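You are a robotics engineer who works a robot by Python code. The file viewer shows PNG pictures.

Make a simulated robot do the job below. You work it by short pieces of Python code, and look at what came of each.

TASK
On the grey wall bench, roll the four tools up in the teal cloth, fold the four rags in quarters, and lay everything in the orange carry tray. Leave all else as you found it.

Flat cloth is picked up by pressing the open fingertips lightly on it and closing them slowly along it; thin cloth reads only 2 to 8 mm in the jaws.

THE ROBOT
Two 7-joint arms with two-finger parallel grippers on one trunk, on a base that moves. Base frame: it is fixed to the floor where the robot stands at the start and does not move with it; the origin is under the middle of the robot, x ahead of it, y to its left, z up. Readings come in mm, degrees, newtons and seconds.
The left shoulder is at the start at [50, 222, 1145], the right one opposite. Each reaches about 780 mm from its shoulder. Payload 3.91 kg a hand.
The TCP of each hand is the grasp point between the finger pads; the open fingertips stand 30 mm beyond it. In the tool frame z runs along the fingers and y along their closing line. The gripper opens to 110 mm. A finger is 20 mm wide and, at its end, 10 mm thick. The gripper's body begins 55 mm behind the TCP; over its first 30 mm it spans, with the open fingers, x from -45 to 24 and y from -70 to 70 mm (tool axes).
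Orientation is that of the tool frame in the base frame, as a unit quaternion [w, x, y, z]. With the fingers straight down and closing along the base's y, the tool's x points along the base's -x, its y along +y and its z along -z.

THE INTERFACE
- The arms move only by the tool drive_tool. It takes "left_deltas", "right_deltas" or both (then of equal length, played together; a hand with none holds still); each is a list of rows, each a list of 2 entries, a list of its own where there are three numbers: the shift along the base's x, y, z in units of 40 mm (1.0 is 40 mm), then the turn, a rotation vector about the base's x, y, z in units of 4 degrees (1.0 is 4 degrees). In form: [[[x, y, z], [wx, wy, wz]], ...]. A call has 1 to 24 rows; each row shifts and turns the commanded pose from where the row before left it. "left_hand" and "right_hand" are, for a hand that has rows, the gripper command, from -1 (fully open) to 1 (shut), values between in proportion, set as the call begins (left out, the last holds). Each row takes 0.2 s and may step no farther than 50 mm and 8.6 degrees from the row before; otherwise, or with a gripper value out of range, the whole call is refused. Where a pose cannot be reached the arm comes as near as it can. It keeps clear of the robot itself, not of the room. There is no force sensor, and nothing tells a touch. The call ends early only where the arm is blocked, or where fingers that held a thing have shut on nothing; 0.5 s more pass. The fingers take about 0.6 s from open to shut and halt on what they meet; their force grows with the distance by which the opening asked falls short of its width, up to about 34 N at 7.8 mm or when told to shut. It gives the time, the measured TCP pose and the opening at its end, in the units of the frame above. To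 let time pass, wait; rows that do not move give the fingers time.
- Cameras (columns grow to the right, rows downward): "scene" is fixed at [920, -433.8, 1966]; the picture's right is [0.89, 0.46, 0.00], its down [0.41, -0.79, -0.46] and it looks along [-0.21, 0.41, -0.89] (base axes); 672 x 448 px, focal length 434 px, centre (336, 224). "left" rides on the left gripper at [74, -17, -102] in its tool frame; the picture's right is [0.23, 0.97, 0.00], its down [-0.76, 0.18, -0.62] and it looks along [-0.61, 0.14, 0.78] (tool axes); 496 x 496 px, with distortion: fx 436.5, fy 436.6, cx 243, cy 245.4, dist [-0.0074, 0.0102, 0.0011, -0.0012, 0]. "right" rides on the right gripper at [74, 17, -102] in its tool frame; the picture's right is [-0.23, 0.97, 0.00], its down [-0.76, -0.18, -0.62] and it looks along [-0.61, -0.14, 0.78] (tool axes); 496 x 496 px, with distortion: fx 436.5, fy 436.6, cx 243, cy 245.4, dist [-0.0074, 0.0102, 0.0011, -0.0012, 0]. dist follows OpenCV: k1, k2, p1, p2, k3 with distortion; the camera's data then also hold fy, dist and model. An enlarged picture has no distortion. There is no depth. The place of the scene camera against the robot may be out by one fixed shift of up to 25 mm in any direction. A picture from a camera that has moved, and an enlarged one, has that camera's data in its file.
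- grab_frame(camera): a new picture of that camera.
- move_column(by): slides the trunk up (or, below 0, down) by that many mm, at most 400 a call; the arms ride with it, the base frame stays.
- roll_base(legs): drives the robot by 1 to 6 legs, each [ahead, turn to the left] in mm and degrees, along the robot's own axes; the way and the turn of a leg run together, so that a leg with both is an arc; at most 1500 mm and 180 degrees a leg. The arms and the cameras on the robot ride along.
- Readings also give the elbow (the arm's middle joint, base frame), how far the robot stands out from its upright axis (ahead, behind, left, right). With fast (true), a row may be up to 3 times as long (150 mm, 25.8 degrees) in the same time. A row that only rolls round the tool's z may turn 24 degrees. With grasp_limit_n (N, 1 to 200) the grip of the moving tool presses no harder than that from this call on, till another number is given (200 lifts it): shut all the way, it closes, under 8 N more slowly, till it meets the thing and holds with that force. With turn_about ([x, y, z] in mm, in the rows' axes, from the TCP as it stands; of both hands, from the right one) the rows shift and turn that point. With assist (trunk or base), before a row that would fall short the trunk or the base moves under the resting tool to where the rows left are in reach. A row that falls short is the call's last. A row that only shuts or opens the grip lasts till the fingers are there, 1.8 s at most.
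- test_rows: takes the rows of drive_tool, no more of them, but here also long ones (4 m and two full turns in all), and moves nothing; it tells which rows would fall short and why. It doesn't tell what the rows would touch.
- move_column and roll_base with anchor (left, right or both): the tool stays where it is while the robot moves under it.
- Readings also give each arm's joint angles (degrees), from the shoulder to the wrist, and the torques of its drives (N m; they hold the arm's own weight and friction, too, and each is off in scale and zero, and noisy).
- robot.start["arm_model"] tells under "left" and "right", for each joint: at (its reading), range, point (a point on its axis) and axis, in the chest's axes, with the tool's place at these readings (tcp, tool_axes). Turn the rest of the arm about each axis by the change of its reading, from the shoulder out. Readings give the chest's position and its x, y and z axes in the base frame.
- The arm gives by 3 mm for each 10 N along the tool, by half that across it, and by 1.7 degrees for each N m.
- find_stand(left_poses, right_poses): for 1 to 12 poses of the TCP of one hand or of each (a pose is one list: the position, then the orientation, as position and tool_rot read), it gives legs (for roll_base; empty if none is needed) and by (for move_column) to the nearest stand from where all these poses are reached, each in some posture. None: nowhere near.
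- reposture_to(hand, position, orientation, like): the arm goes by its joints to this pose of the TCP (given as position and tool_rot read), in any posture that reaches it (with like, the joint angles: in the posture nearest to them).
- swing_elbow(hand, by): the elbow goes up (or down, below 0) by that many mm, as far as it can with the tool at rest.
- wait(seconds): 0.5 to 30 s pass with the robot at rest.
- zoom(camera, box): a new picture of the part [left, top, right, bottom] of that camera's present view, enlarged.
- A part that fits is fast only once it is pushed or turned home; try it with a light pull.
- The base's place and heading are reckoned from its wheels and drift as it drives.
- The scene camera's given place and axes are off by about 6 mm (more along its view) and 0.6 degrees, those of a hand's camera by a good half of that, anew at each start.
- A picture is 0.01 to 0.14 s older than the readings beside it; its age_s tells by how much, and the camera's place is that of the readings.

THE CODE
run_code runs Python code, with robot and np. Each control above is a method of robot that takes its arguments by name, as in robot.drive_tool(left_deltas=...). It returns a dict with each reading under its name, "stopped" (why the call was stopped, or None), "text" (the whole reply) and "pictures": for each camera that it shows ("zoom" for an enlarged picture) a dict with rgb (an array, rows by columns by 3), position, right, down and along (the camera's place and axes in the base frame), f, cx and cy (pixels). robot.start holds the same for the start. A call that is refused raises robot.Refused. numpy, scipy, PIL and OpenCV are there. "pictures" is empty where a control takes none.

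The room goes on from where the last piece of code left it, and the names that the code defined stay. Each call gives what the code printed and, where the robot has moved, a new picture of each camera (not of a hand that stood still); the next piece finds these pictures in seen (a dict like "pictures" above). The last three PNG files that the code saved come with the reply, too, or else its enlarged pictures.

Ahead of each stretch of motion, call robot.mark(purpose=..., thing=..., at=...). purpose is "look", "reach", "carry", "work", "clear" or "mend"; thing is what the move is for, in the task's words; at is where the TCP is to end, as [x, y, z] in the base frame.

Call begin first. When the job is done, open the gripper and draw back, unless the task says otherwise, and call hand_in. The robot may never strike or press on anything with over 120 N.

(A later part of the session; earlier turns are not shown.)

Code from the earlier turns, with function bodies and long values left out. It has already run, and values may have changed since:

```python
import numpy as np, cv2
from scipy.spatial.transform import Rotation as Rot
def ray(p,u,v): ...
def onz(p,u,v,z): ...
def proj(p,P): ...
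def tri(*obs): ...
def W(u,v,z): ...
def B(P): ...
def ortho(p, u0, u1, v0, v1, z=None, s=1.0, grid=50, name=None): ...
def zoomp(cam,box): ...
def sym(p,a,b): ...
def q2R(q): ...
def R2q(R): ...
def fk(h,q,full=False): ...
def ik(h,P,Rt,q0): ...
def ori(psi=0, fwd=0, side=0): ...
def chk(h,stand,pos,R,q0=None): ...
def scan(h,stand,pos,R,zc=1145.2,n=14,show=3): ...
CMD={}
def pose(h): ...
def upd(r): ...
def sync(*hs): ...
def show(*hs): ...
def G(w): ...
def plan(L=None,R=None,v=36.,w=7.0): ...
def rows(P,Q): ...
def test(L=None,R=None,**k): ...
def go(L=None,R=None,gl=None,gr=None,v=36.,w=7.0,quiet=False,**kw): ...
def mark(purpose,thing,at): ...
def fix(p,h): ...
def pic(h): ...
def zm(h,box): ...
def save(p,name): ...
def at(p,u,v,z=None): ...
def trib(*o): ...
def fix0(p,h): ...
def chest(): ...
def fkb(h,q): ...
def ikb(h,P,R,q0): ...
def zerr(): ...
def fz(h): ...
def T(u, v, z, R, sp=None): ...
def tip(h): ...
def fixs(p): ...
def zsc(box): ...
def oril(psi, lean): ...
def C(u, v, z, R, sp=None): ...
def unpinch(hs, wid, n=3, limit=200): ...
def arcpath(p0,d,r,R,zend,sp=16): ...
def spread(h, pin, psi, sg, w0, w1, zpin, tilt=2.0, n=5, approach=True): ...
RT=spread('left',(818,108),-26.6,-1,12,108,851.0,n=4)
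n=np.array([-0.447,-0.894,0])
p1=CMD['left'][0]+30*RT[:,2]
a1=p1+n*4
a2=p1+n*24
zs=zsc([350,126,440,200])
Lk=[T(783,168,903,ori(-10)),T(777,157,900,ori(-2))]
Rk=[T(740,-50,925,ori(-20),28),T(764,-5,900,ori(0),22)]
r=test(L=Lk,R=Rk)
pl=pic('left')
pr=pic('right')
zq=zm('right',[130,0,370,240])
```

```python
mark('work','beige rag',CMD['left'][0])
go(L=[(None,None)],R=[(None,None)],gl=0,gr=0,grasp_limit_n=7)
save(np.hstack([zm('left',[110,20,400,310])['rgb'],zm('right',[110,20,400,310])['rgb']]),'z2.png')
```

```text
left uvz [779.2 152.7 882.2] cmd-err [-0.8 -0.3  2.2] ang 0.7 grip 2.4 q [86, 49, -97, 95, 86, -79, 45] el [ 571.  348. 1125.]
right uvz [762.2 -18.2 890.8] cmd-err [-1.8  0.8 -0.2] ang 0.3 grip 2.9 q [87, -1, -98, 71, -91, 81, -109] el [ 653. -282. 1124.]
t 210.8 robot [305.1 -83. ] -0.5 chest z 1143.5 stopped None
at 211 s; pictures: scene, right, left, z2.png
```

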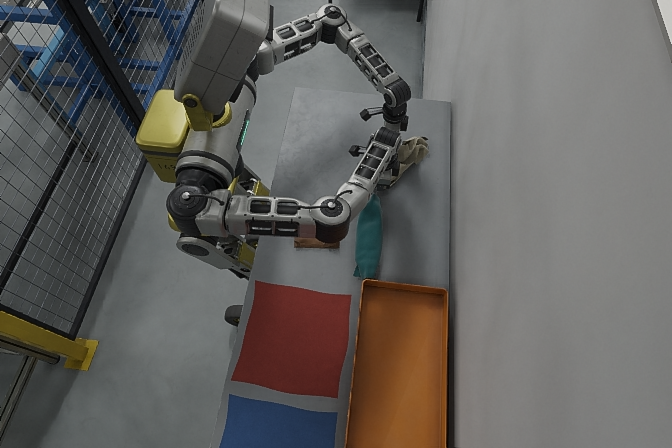

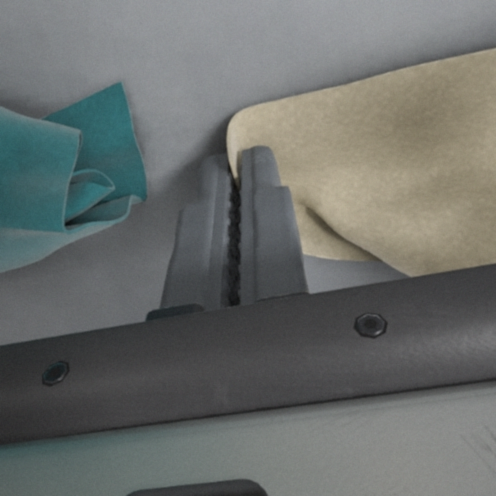

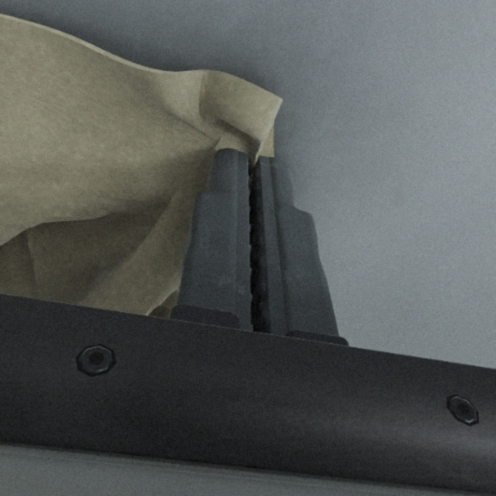

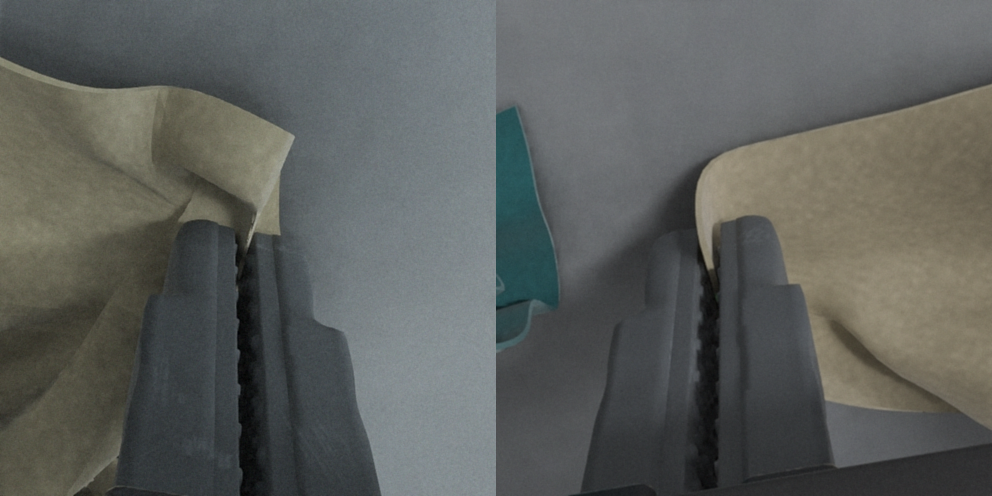

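```python
Lk=[T(778,160,930,ori(8,3),16),T(750,185,1040,ori(25,10),20),T(690,195,1110,ori(35,8),20),T(605,196,1112,ori(35,3),18)]
Rk=[T(762,-17,940,ori(-5,3),16),T(745,-8,1055,ori(-17,10),20),T(690,0,1130,ori(-25,8),20),T(605,0,1130,ori(-25,3),18)]
mark('work','beige rag',Lk[-1][0])
r=test(L=Lk,R=Rk)
if 'every row' in r['text']: go(L=Lk,R=Rk,gl=0,gr=0,grasp_limit_n=16)
zs=zsc([290,80,450,230]);save(zs,'z1.png')
```

```text
21 rows: every row is in reach
left uvz [ 602.1  196.6 1140.5] cmd-err [-1.4  0.6 -1.5] ang 0.3 grip 2.4 q [118, 72, -78, 126, 119, -113, 96] el [ 456.  416. 1200.]
right uvz [6.0130e+02 2.0000e-01 1.1604e+03] cmd-err [-2.1  0.2  0.4] ang 0.6 grip 2.6 q [120, -1, -78, 92, -63, 99, -58] el [ 612. -284. 1297.]
t 215.5 robot [305.1 -83. ] -0.5 chest z 1144.6 stopped None
at 216 s; pictures: scene, right, left, z1.png
```

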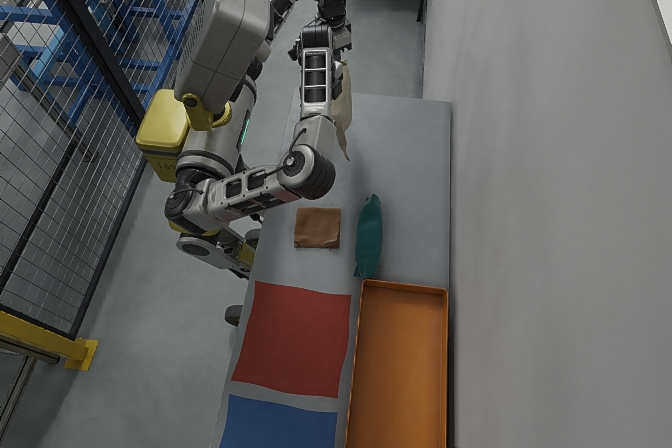

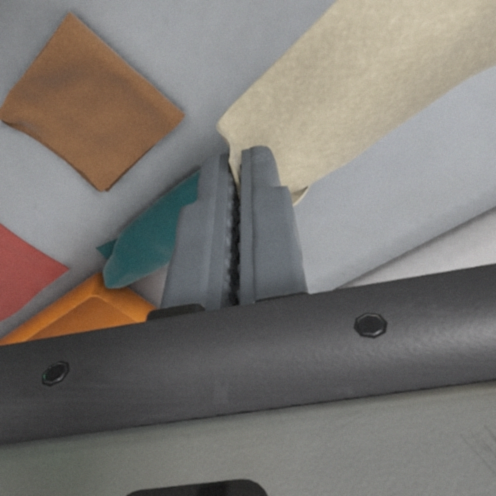

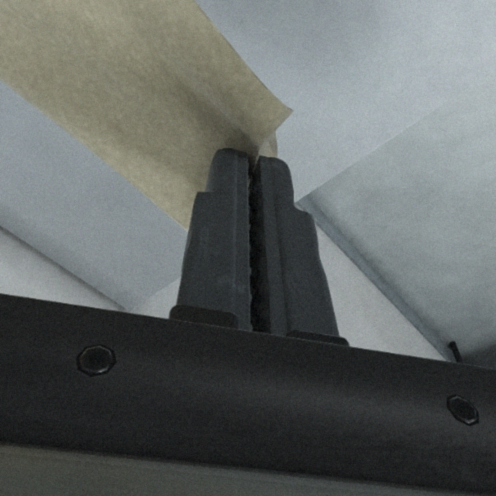

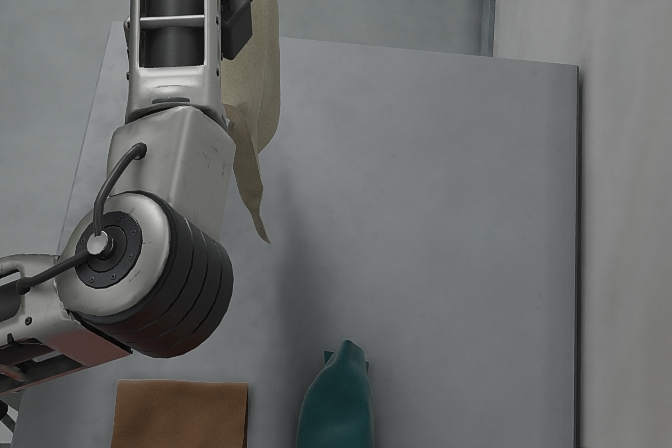

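```python
print(at(zs,270,243,895).round(),at(zs,258,153,895).round())
path=[(612,1095,14),(665,1068,16),(775,965,18)]
Lk=[T(u,196,z-18,ori(35,3),s) for u,z,s in path]
Rk=[T(u,0,z,ori(-25,3),s) for u,z,s in path]
mark('work','beige rag',Lk[-1][0])
r=test(L=Lk,R=Rk)
if 'every row' in r['text']: go(L=Lk,R=Rk)
zs=zsc([300,100,440,220]);save(zs,'z1.png')
pl=pic('left');pr=pic('right')
save(np.hstack([ortho(p,600,880,-80,280,z=852,s=1.6) for p in (zs,pl,pr)]),'o1.png')
```

```text
[658.  44. 895.] [632. 156. 895.]
15 rows: every row is in reach
left uvz [771.2 195.9 976.4] cmd-err [-2.2 -0.1 -0.6] ang 0.3 grip 2.4 q [95, 57, -93, 100, 91, -89, 78] el [ 537.  378. 1159.]
right uvz [770.4   1.6 995.7] cmd-err [-3.   1.6  0.7] ang 0.4 grip 2.4 q [100, -4, -96, 68, -81, 86, -84] el [ 647. -265. 1194.]
t 220.3 robot [305.1 -83. ] -0.5 chest z 1143.8 stopped None
at 220 s; pictures: scene, right, left, z1.png, o1.png
```

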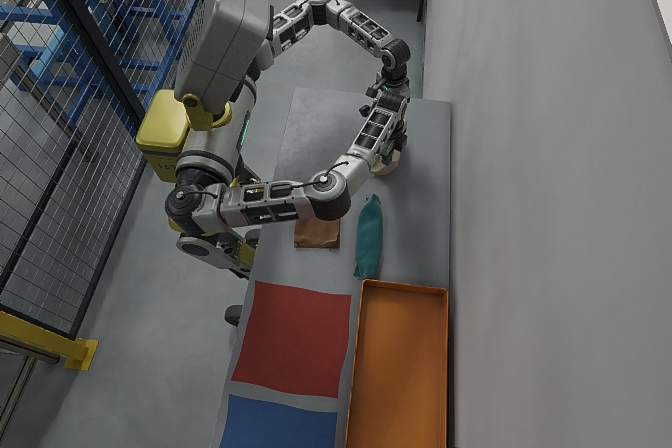

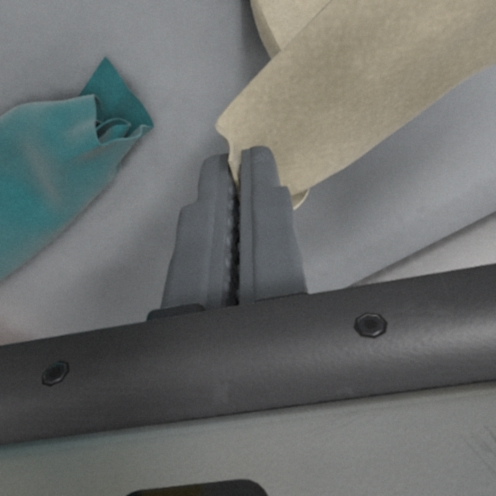

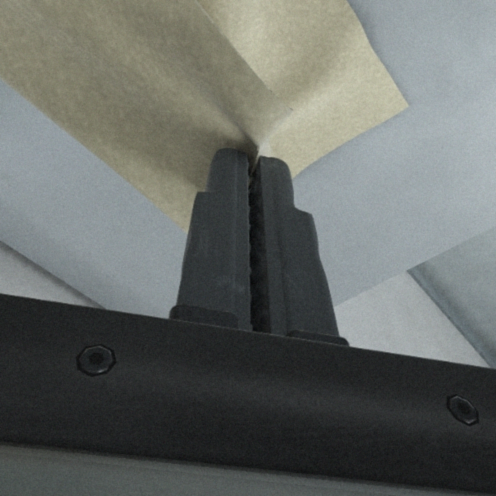

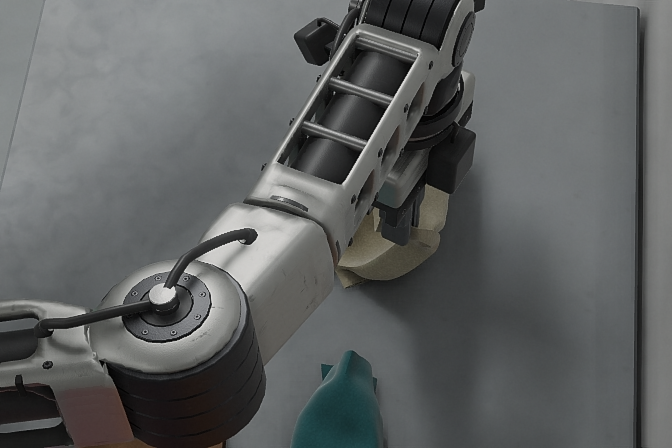

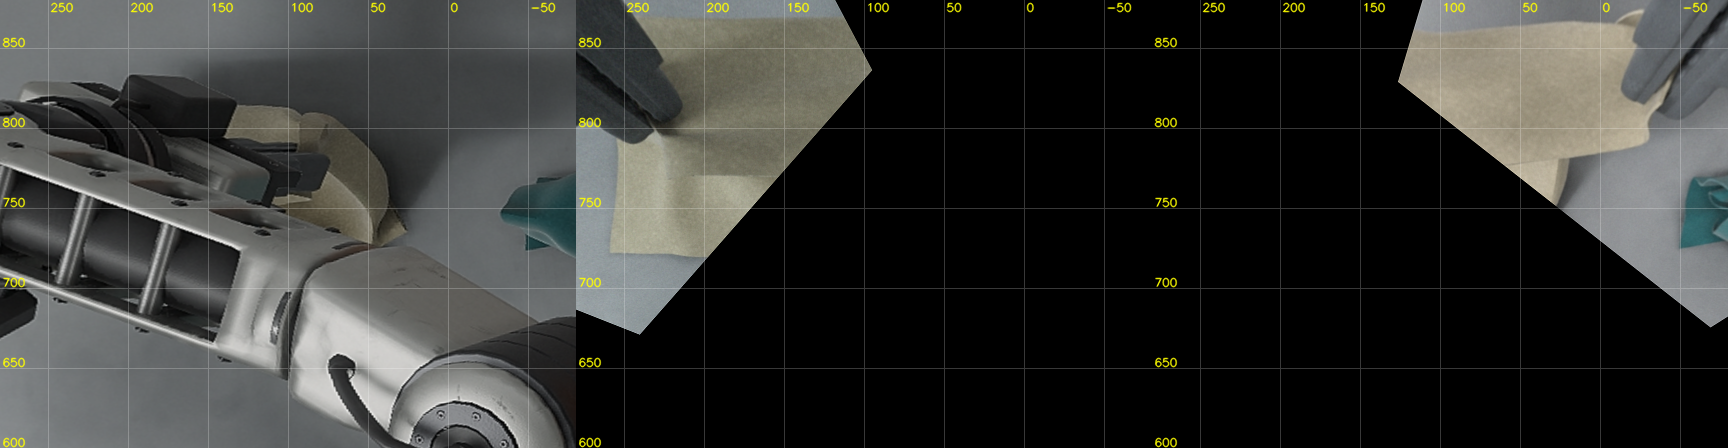

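```python
save(zsc([362,145,408,182]),'z1.png')
save(zm('right',[200,0,360,160]),'z2.png')
```

```text
at 220 s; pictures: z1.png, z2.png
```

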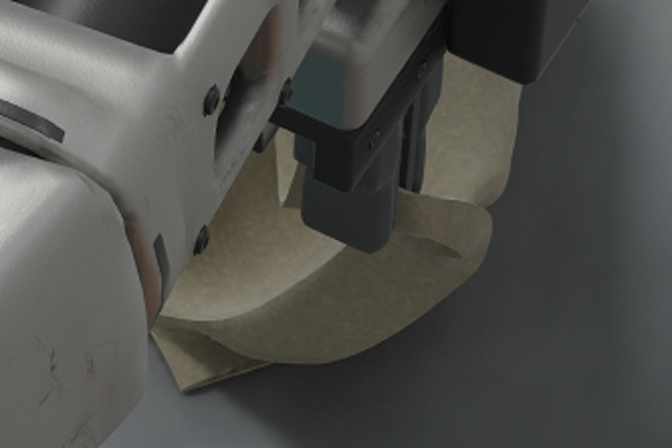

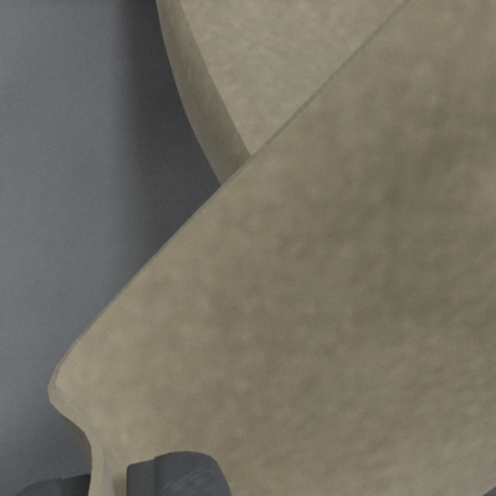

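```python
def tiltv(R,direction,deg):
    # lean the fingers toward a horizontal direction (degrees in the bench frame)
    dd=np.array([np.cos(np.radians(direction)),np.sin(np.radians(direction)),0]);ax=np.cross([0,0,-1.],dd)
    return Rot.from_rotvec(np.radians(deg)*ax).as_matrix()@R
Lk=[T(832,214,918,ori(38,8),12),T(803,218,915,ori(40,4),14),T(777,220,893,ori(42),12),T(764,220,870,ori(43),10)]
Rk=[T(835,16,938,tiltv(ori(-28),30,14),12),T(797,18,930,tiltv(ori(-32),40,20),14),T(765,19,903,tiltv(ori(-36),45,28),12),T(748,19,874,tiltv(ori(-40),50,35),10)]
mark('work','beige rag',Lk[-1][0])
r=test(L=Lk,R=Rk)
if 'every row' in r['text']: go(L=Lk,R=Rk)
zs=zsc([330,100,450,200]);save(zs,'z1.png')
pl=pic('left');pr=pic('right')
save(np.hstack([ortho(p,660,900,-50,290,z=853,s=1.7) for p in (zs,pl,pr)]),'o1.png')
```

```text
16 rows: every row is in reach
left uvz [762.  219.8 900.6] cmd-err [-2.  -0.2  0.6] ang 0.5 grip 2.4 q [87, 60, -97, 98, 88, -81, 82] el [ 528.  384. 1136.]
right uvz [734.4   7.7 899.4] cmd-err [-2.5  1.9  0.8] ang 0.6 grip 2.2 q [88, 13, -105, 103, -125, 51, -36] el [ 650. -356. 1130.]
t 224.0 robot [305.1 -83. ] -0.5 chest z 1147.7 stopped None
at 224 s; pictures: scene, right, left, z1.png, o1.png
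```

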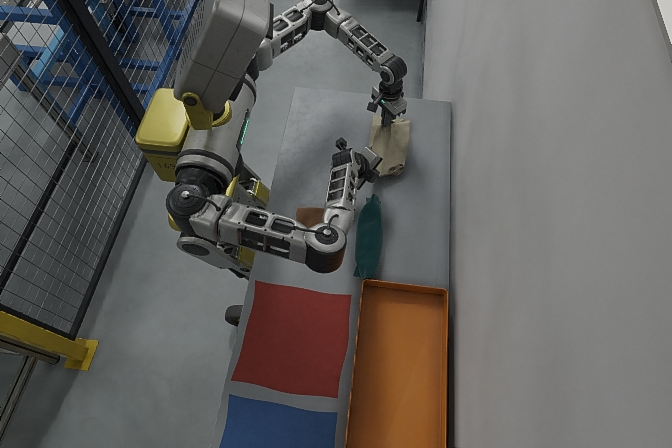

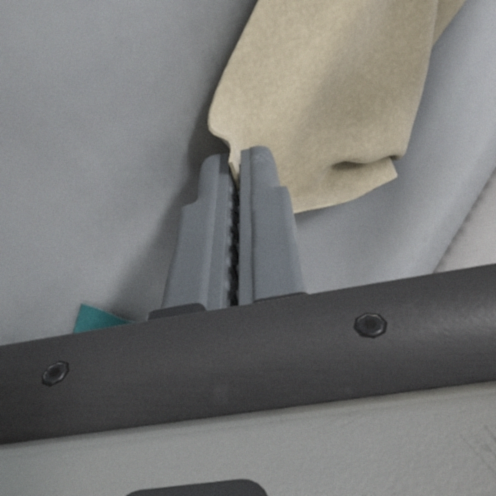

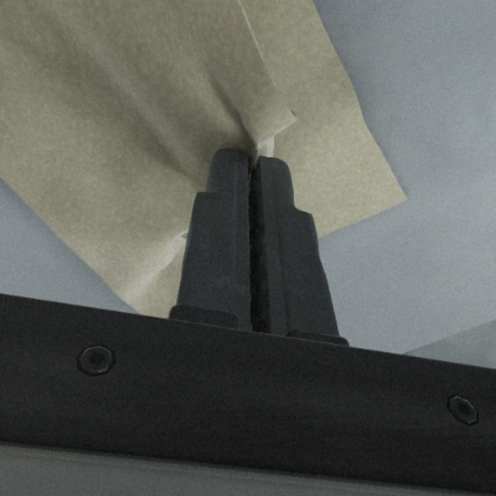

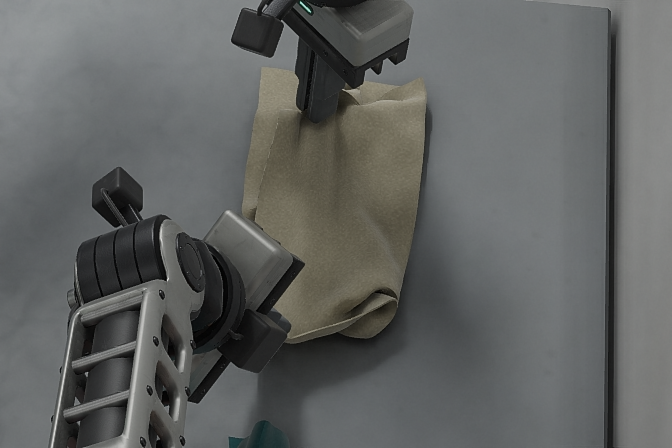

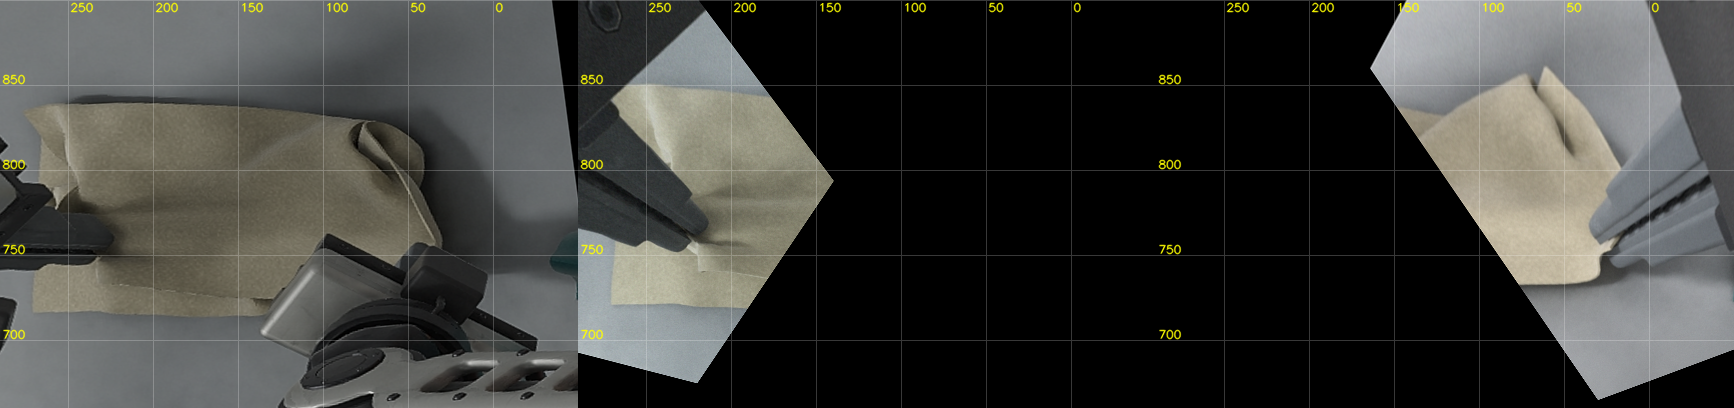

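```python
z1=zsc([372,150,416,184]);save(z1,'z1.png')
z2=zm('right',[260,60,460,260]);save(z2,'z2.png')
```

```text
at 224 s; pictures: z1.png, z2.png
```

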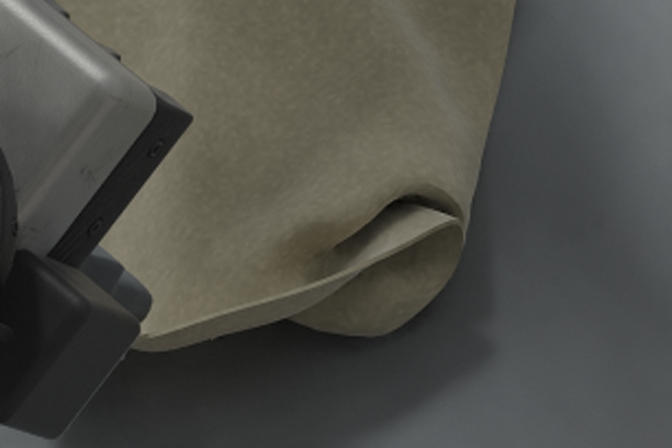

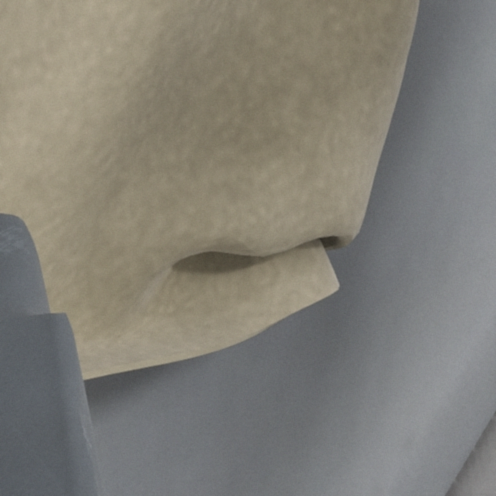

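```python
Lk=[T(790,215,950,ori(40,5),18),T(825,198,1060,ori(35,15),20),T(842,192,1112,ori(35,20),16)]
Rk=[T(785,15,962,tiltv(ori(-32),35,24),18),T(825,-2,1076,ori(-25,20),20),T(842,-9,1130,ori(-25,24),16)]
mark('mend','beige rag',(600,192,892))
L2k=[T(835,192,1078,ori(35,18),14),T(770,192,1030,ori(35,10),18),T(612,192,872,ori(40,0),18),T(598,192,862,ori(42,0),10)]
R2k=[T(835,-9,1095,ori(-25,20),14),T(765,-9,1043,ori(-27,14),18),T(596,-9,880,tiltv(ori(-36),50,15),18),T(580,-9,868,tiltv(ori(-40),50,22),10)]
r=test(L=Lk+L2k,R=Rk+R2k)
if 'every row' in r['text']:
    go(L=Lk,R=Rk)
    zs=zsc([340,60,480,220]);save(zs,'z1.png')
```

```text
38 rows: every row is in reach
left uvz [ 830.   191.5 1139.9] cmd-err [-1.7 -0.5 -0.3] ang 0.6 grip 2.4 q [110, 51, -86, 89, 91, -94, 74] el [ 550.  356. 1216.]
right uvz [ 826.9   -7.3 1157.5] cmd-err [-2.9  1.7  0.1] ang 0.8 grip 2.4 q [117, -5, -92, 60, -86, 88, -91] el [ 619. -261. 1277.]
t 227.9 robot [305.1 -83. ] -0.5 chest z 1144.1 stopped None
at 228 s; pictures: scene, right, left, z1.png
```

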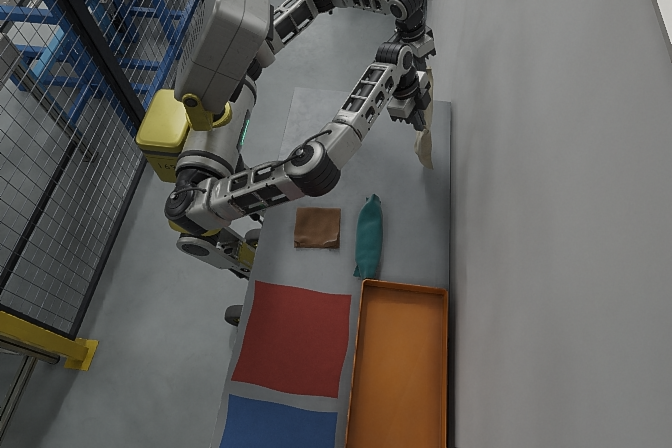

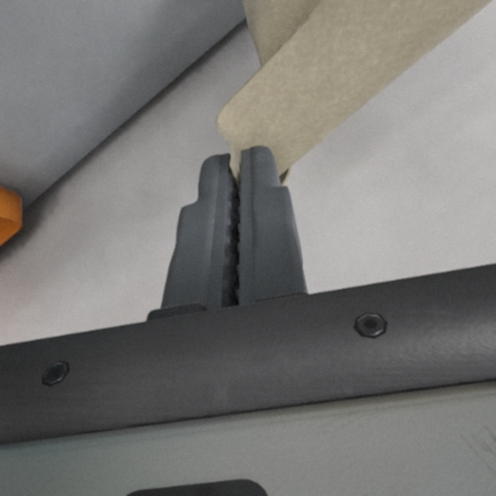

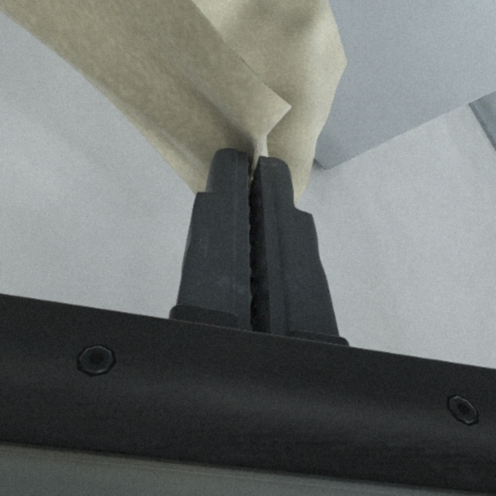

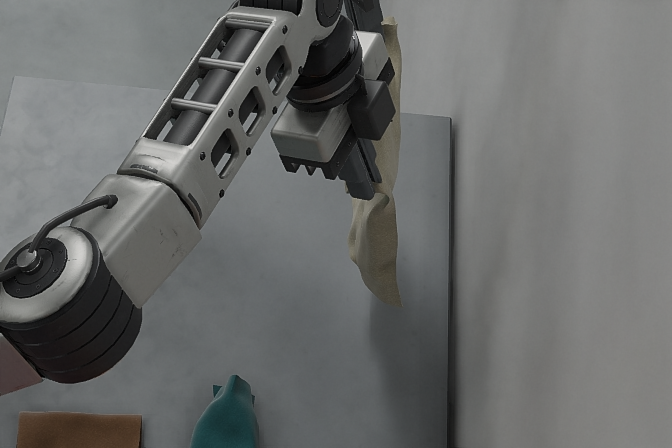

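```python
go(L=L2k,R=R2k)
zs=zsc([300,100,450,210]);save(zs,'z1.png')
pl=pic('left');pr=pic('right')
save(np.hstack([ortho(p,540,880,-70,270,z=852,s=1.6) for p in (zs,pl,pr)]),'o1.png')
```

```text
left uvz [596.6 192.4 891.5] cmd-err [-1.4  0.4 -0.5] ang 0.4 grip 2.4 q [85, 79, -101, 137, 78, -80, 101] el [ 435.  427. 1134.]
right uvz [571.1 -16.6 897. ] cmd-err [-1.7  1.   1.2] ang 0.3 grip 2.4 q [95, 5, -109, 127, -121, 66, -10] el [ 653. -313. 1165.]
t 235.2 robot [305.1 -83. ] -0.5 chest z 1144.1 stopped None
at 235 s; pictures: scene, right, left, z1.png, o1.png
```

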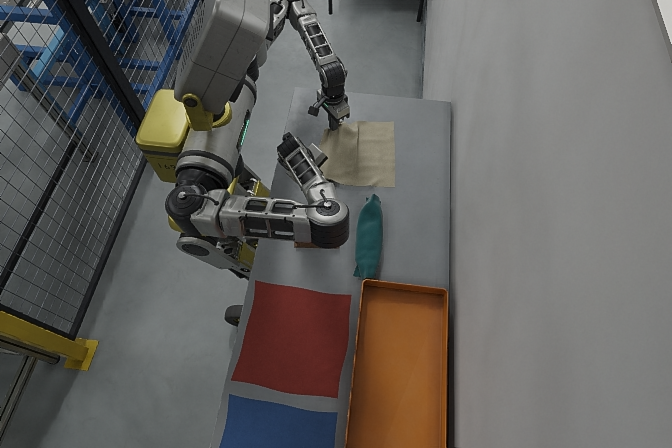

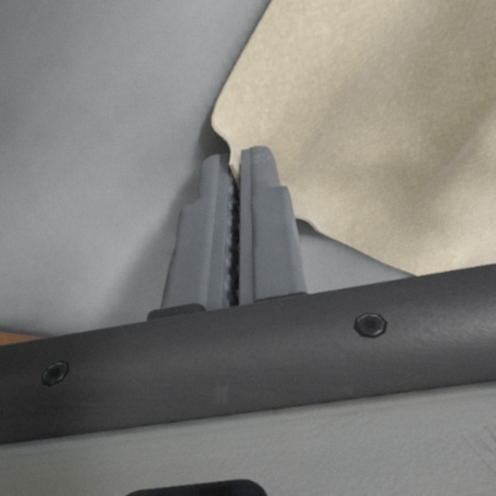

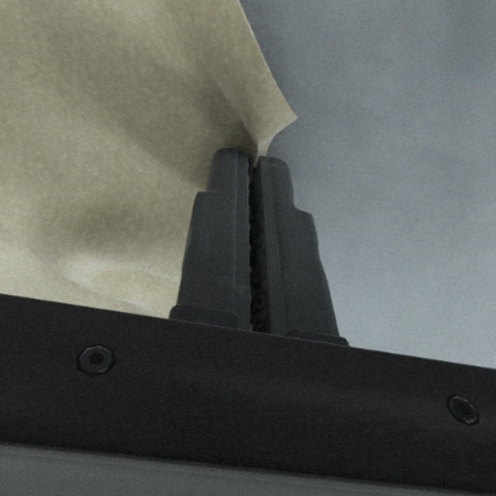

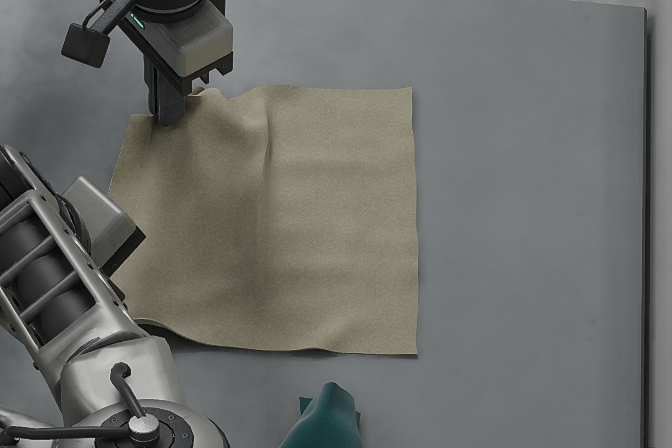

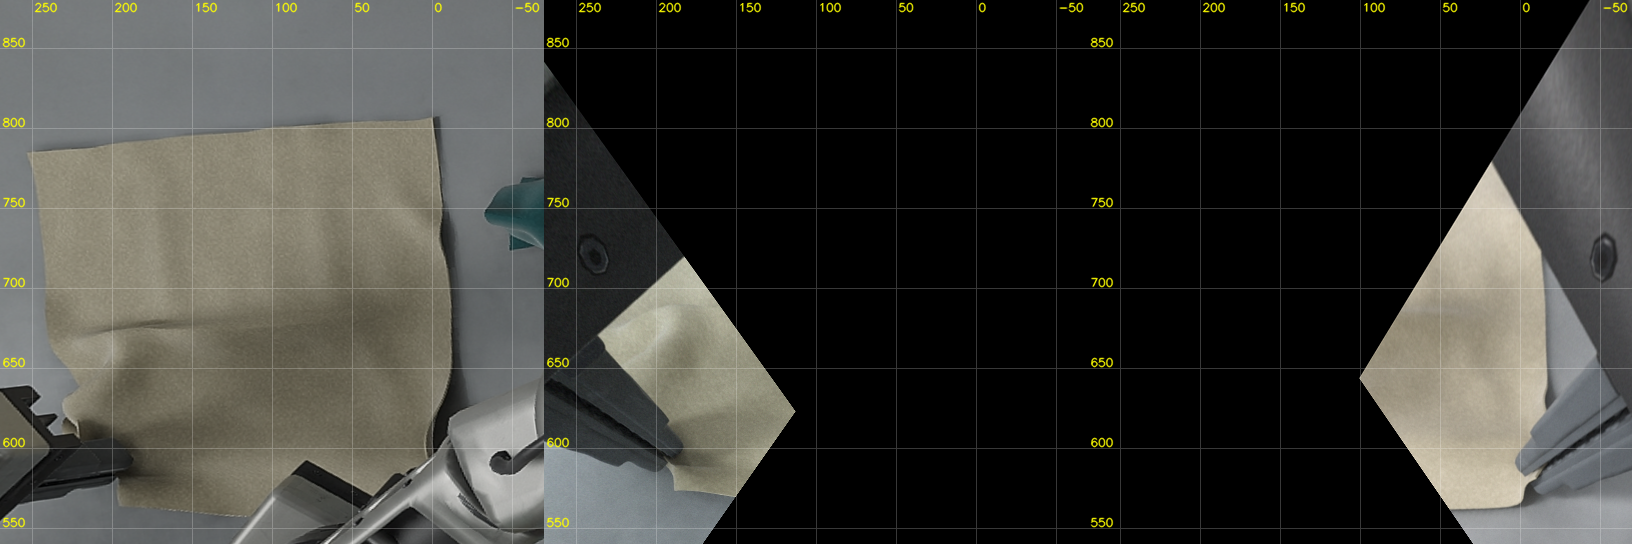

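```python
e1=np.array([0.996,0.087,0]);e2=np.array([-0.087,0.996,0]);ez=np.array([0,0,1.])
FL=np.array([663,200,852.]);FR=np.array([680,5,852.])
Lk=[];Rk=[]
for th,f,pl_,pr_,tl,td in[(35,.88,50,-52,14,40),(70,.92,70,-75,5,0),(105,.93,90,-100,0,0),(140,.93,108,-120,10,140),(166,.98,115,-133,22,135)]:
    t=np.radians(th);dv=-np.cos(t)*e1+np.sin(t)*ez
    a=FL+88*f*dv+e2*(th/180*2);b=FR+108*f*dv+e2*(th/180*2)
    Lk.append(T(*a,ori(pl_),16));Rk.append(T(a[0]*0+b[0],b[1],b[2]-(6 if th>160 else 0),tiltv(ori(pr_),td,tl*0.6 if th>100 else tl),16))
mark('work','beige rag',Lk[-1][0])
r=test(L=Lk,R=Rk)
if 'every row' in r['text']: go(L=Lk,R=Rk)
zs=zsc([330,100,450,200]);save(zs,'z1.png')
pl=pic('left');pr=pic('right')
save(np.hstack([ortho(p,620,860,-50,290,z=853,s=1.7) for p in (zs,pl,pr)]),'o1.png');print(tip('left'),tip('right'))
```

```text
19 rows: every row is in reach
left uvz [745.1 209.5 903.1] cmd-err [-1.1  0.4  0.2] ang 0.9 grip 2.4 q [88, 61, -98, 103, 87, -80, 157] el [ 521.  389. 1138.]
right uvz [783.1  13.3 902.5] cmd-err [-3.9  2.3  1.7] ang 0.5 grip 2.2 q [86, -7, -97, 52, -76, 80, 9] el [ 648. -252. 1124.]
t 239.5 robot [305.1 -83. ] -0.5 chest z 1145.0 stopped None
[745.3 209.1 873.1] [778.2  18.2 873.3]
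at 239 s; pictures: scene, right, left, z1.png, o1.png
```

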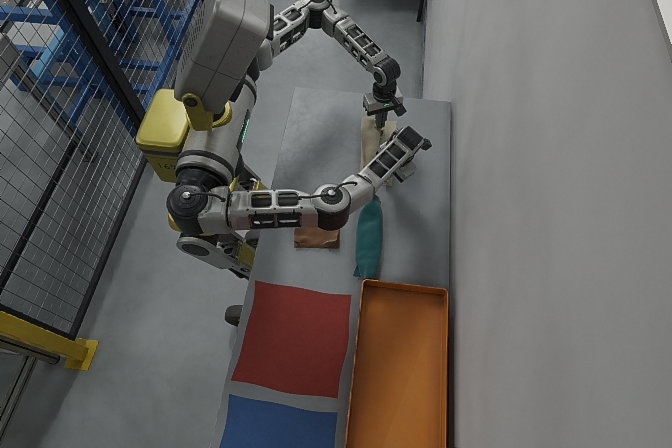

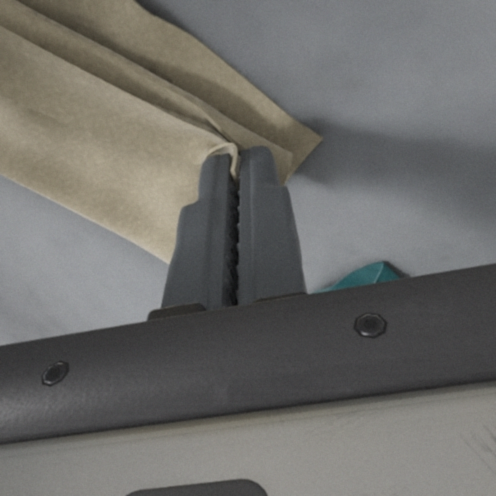

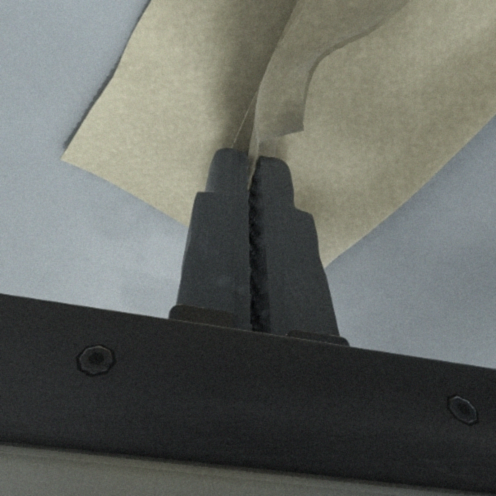

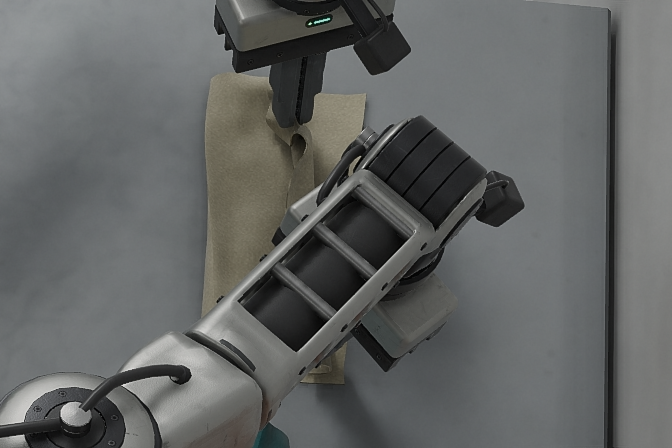

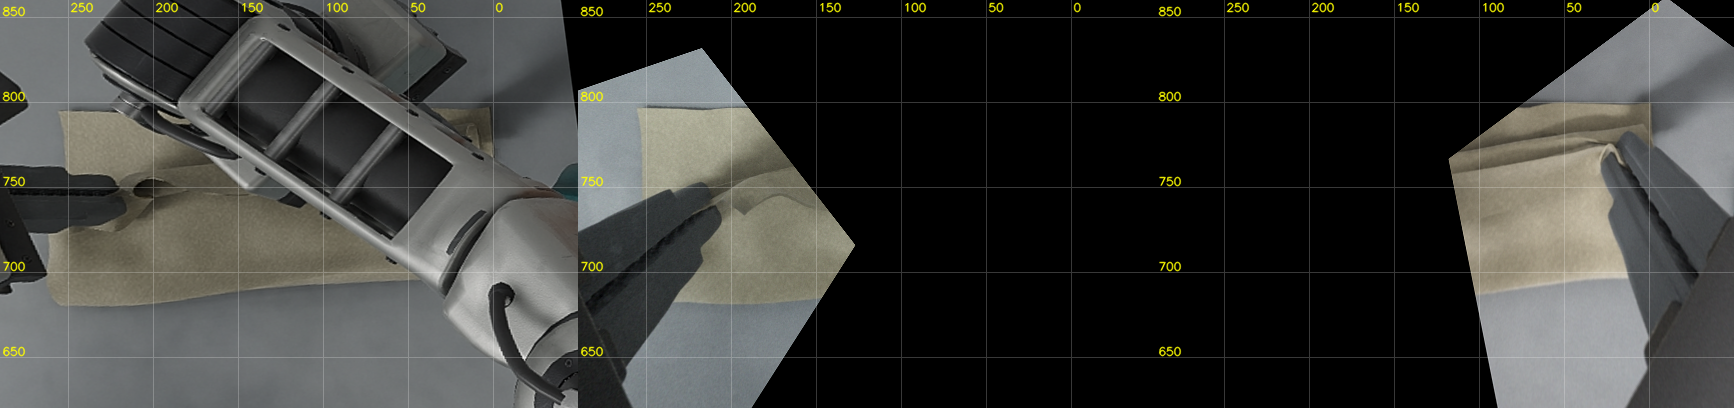

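```python
save(np.hstack([zm('left',[130,0,430,300])['rgb'],zm('right',[60,0,340,280])['rgb']]),'z2.png')
save(zsc([350,108,404,146]),'z1.png');save(zsc([360,165,404,195]),'z3.png')
```

```text
at 239 s; pictures: z2.png, z1.png, z3.png
```

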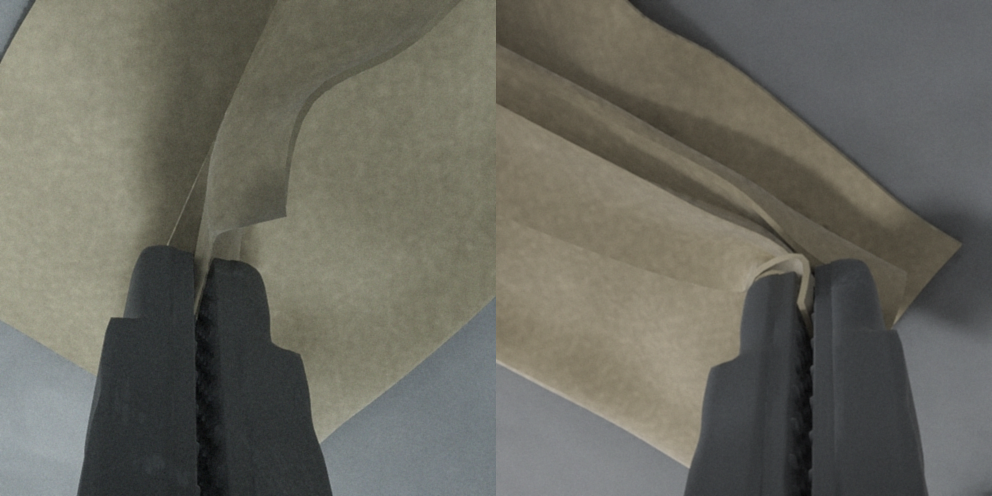

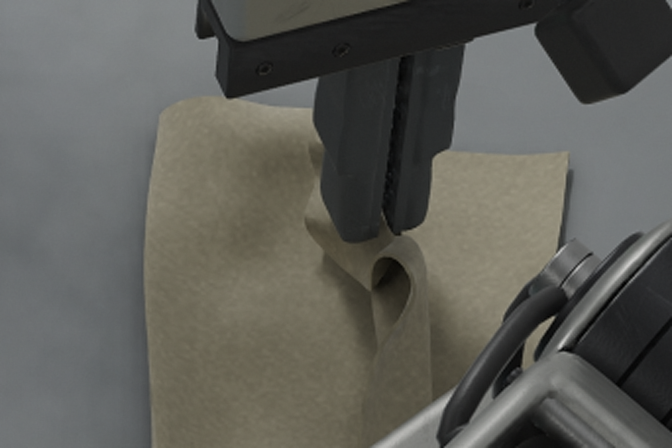

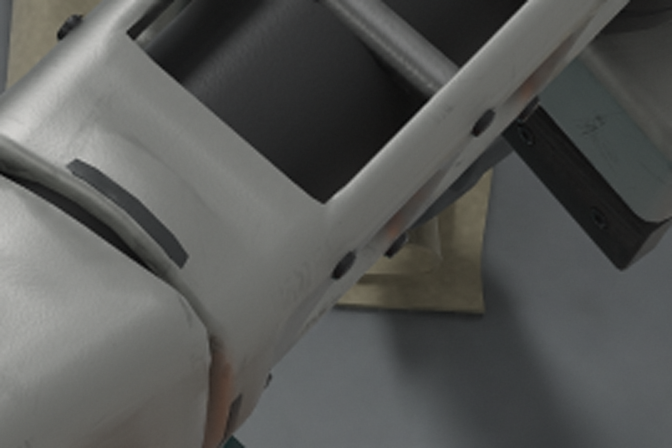

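```python
FL=np.array([670,213,852.]);FR=np.array([673,17,852.]);e1=np.array([1.,0,0])
Lk=[];Rk=[]
for th,f,pl_,pr_,tl in[(130,.98,100,-115,0),(95,1.0,85,-95,0),(60,1.03,65,-72,8),(30,1.07,50,-55,16),(9,1.1,43,-42,24)]:
    t=np.radians(th);dv=-np.cos(t)*e1+np.sin(t)*ez
    a=FL+86*f*dv;b=FR+106*f*dv
    Lk.append(T(*a,ori(pl_),16));Rk.append(T(*b,tiltv(ori(pr_),48,tl),16))
mark('mend','beige rag',Lk[-1][0])
r=test(L=Lk,R=Rk)
if 'every row' in r['text']: go(L=Lk,R=Rk)
zs=zsc([300,100,430,200]);save(zs,'z1.png');ortho(zs,520,860,-50,290,z=852,s=2,name='o1.png');print(tip('left'),tip('right'))
```

```text
20 rows: every row is in reach
left uvz [574.2 214.9 895.8] cmd-err [-2.3  1.9 -1. ] ang 0.4 grip 2.4 q [83, 87, -99, 140, 78, -80, 97] el [ 394.  436. 1138.]
right uvz [547.7   7.5 897.2] cmd-err [-2.  -0.4 -0.4] ang 0.3 grip 1.9 q [97, -3, -110, 126, -123, 68, 1] el [ 651. -271. 1173.]
t 244.0 robot [305.1 -83. ] -0.5 chest z 1144.5 stopped None
[574.3 214.7 865.8] [556.   16.7 869.8]
at 244 s; pictures: scene, right, left, z1.png, o1.png
```

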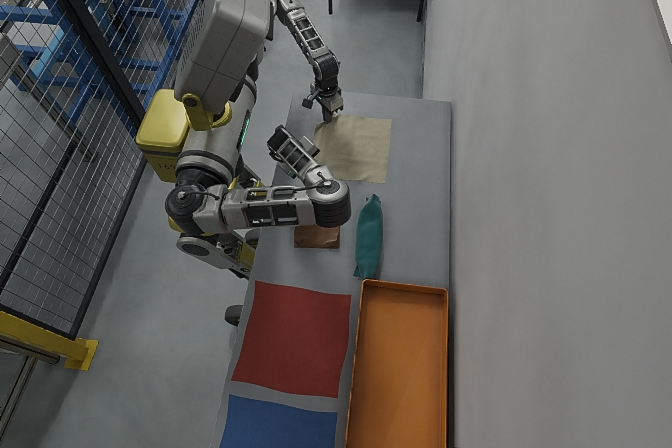

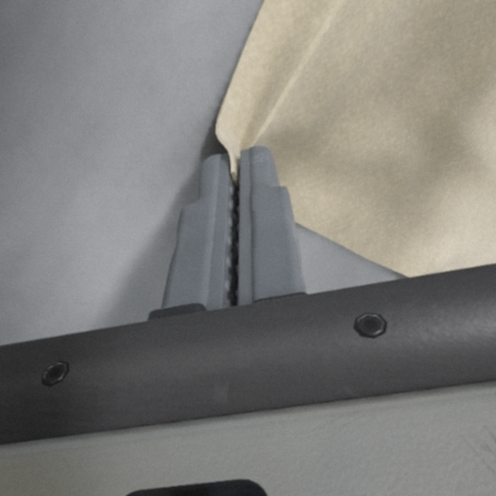

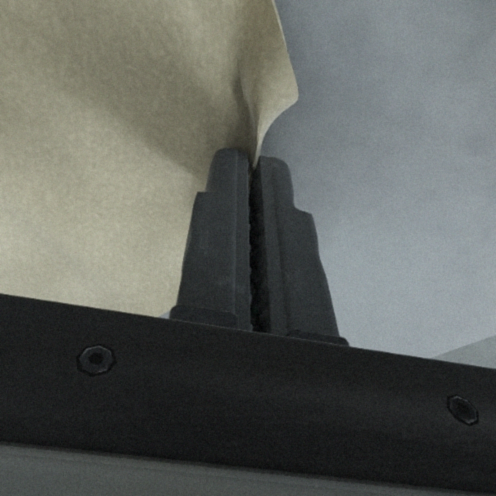

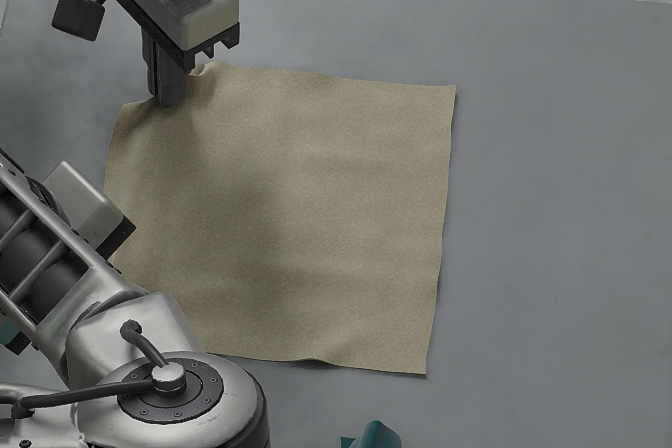

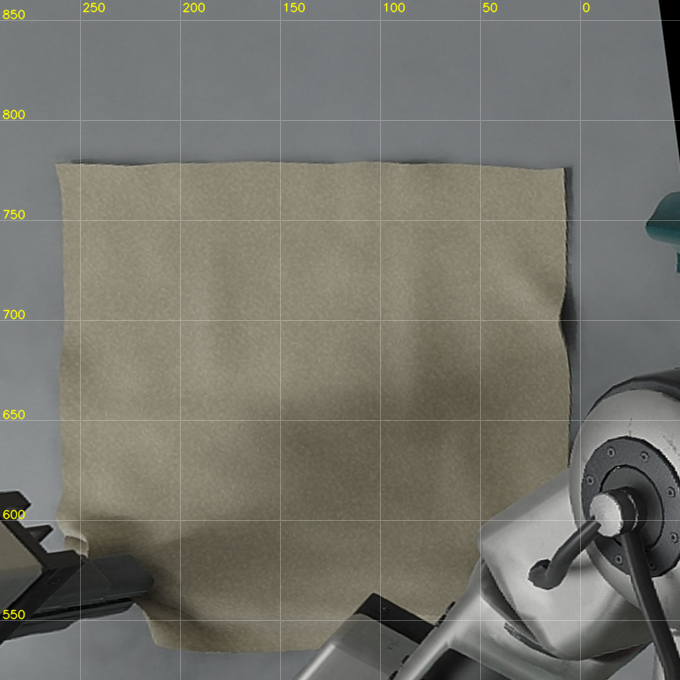

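```python
Rr=ori(-42);dr=np.array([-0.669,-0.743,0])
mark('clear','beige rag',(560,228,882))
go(L=[T(575,215,857,ori(43),8),T(575,215,850.3,ori(43),4)],R=[T(557,19,862,tiltv(Rr,48,10),8),T(558,20,856,Rr,5)],quiet=True);print(zerr())
unpinch({'left':1},{'left':45})
go(R=[T(558,20,854,Rr,5)],gr=22,quiet=True)
a=np.array([558,20,0])+dr*36
go(R=[T(a[0],a[1],853,Rr,8)])
zs=zsc([300,100,430,200]);save(zs,'z1.png');ortho(zs,500,820,-50,290,z=852,s=2,name='o1.png')
save(np.hstack([pic('left')['rgb'],pic('right')['rgb']]),'z2.png')
```

```text
{'left': np.float64(2.1), 'right': np.float64(3.9)}
right uvz [532.   -8.1 883.2] cmd-err [-1.9 -1.4  0.2] ang 0.3 grip 22.1 q [96, -6, -108, 114, -92, 71, -18] el [ 649. -255. 1168.]
t 249.9 robot [305.1 -83. ] -0.5 chest z 1144.7 stopped None
at 250 s; pictures: scene, right, left, z1.png, o1.png, z2.png
```

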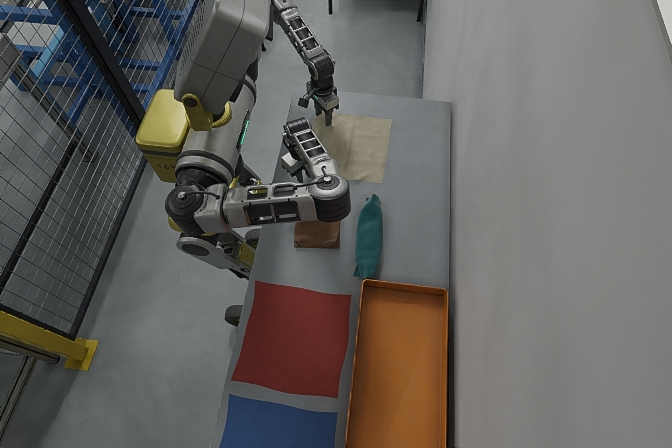

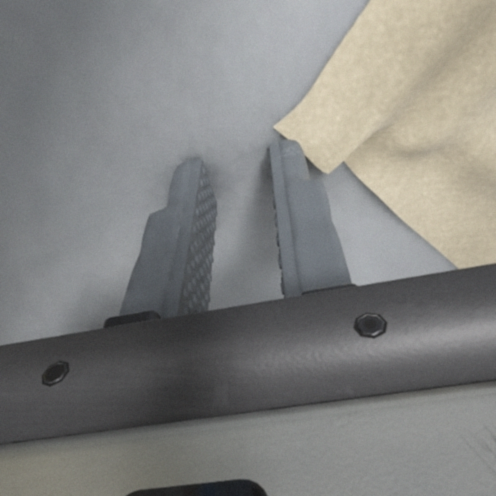

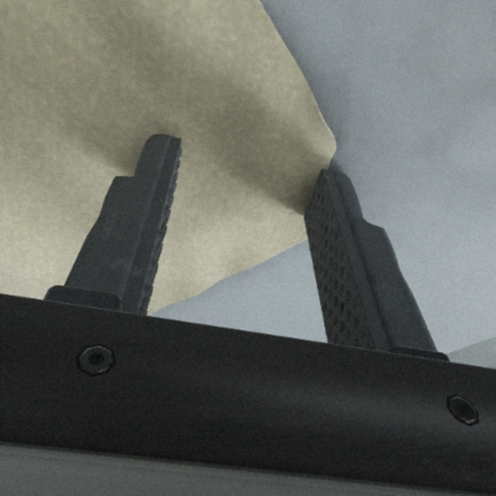

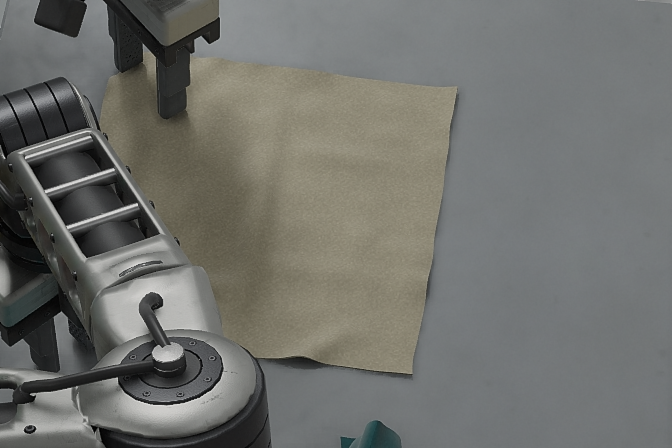

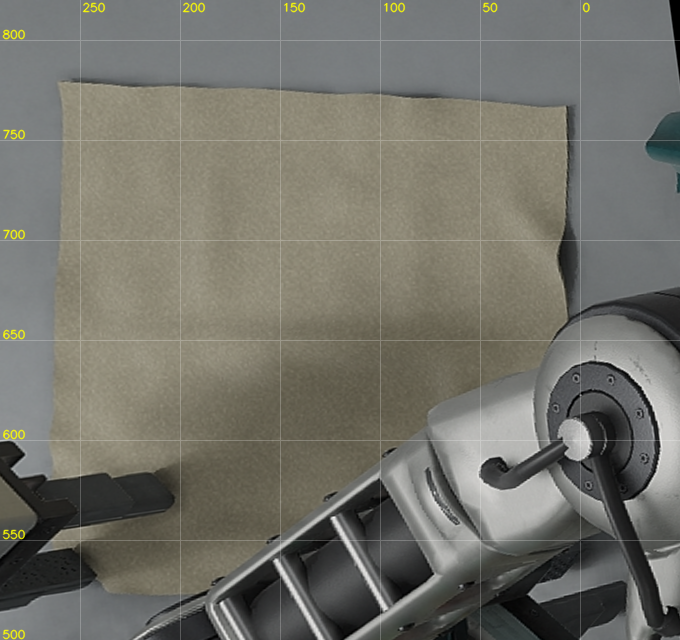

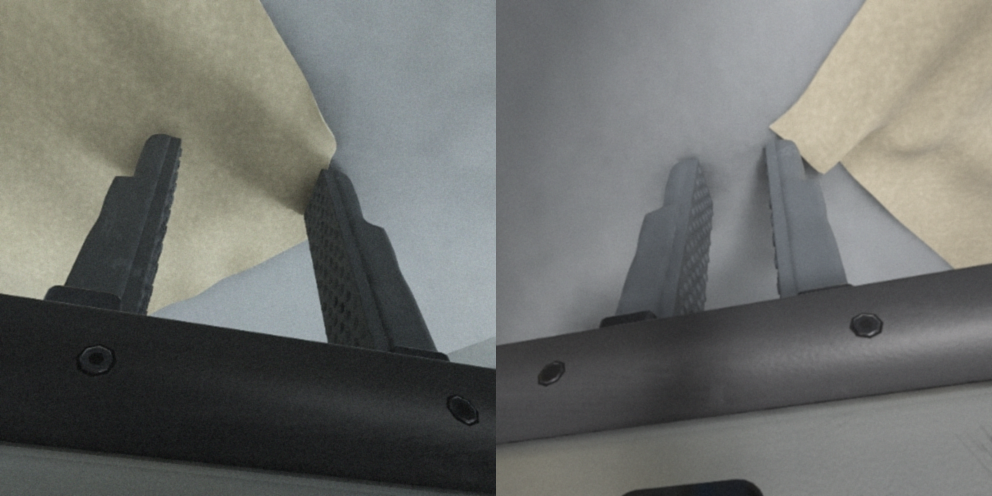

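```python
za=zm('right',[220,60,420,260])
go(R=[T(533,-6,880,Rr,12),T(545,10,905,Rr,16)])
zb_=zm('right',[150,0,450,300])
save(np.hstack([za['rgb'],zb_['rgb']]),'z2.png')
ortho(pic('right'),490,650,-30,130,z=853,s=4,grid=10,name='o1.png')
```

```text
right uvz [542.8   8.7 935.1] cmd-err [-2.2 -1.3  0.1] ang 0.2 grip 22.1 q [100, -7, -100, 111, -84, 76, -23] el [ 645. -253. 1192.]
t 251.3 robot [305.1 -83. ] -0.5 chest z 1144.7 stopped None
at 251 s; pictures: scene, right, z2.png, o1.png
```

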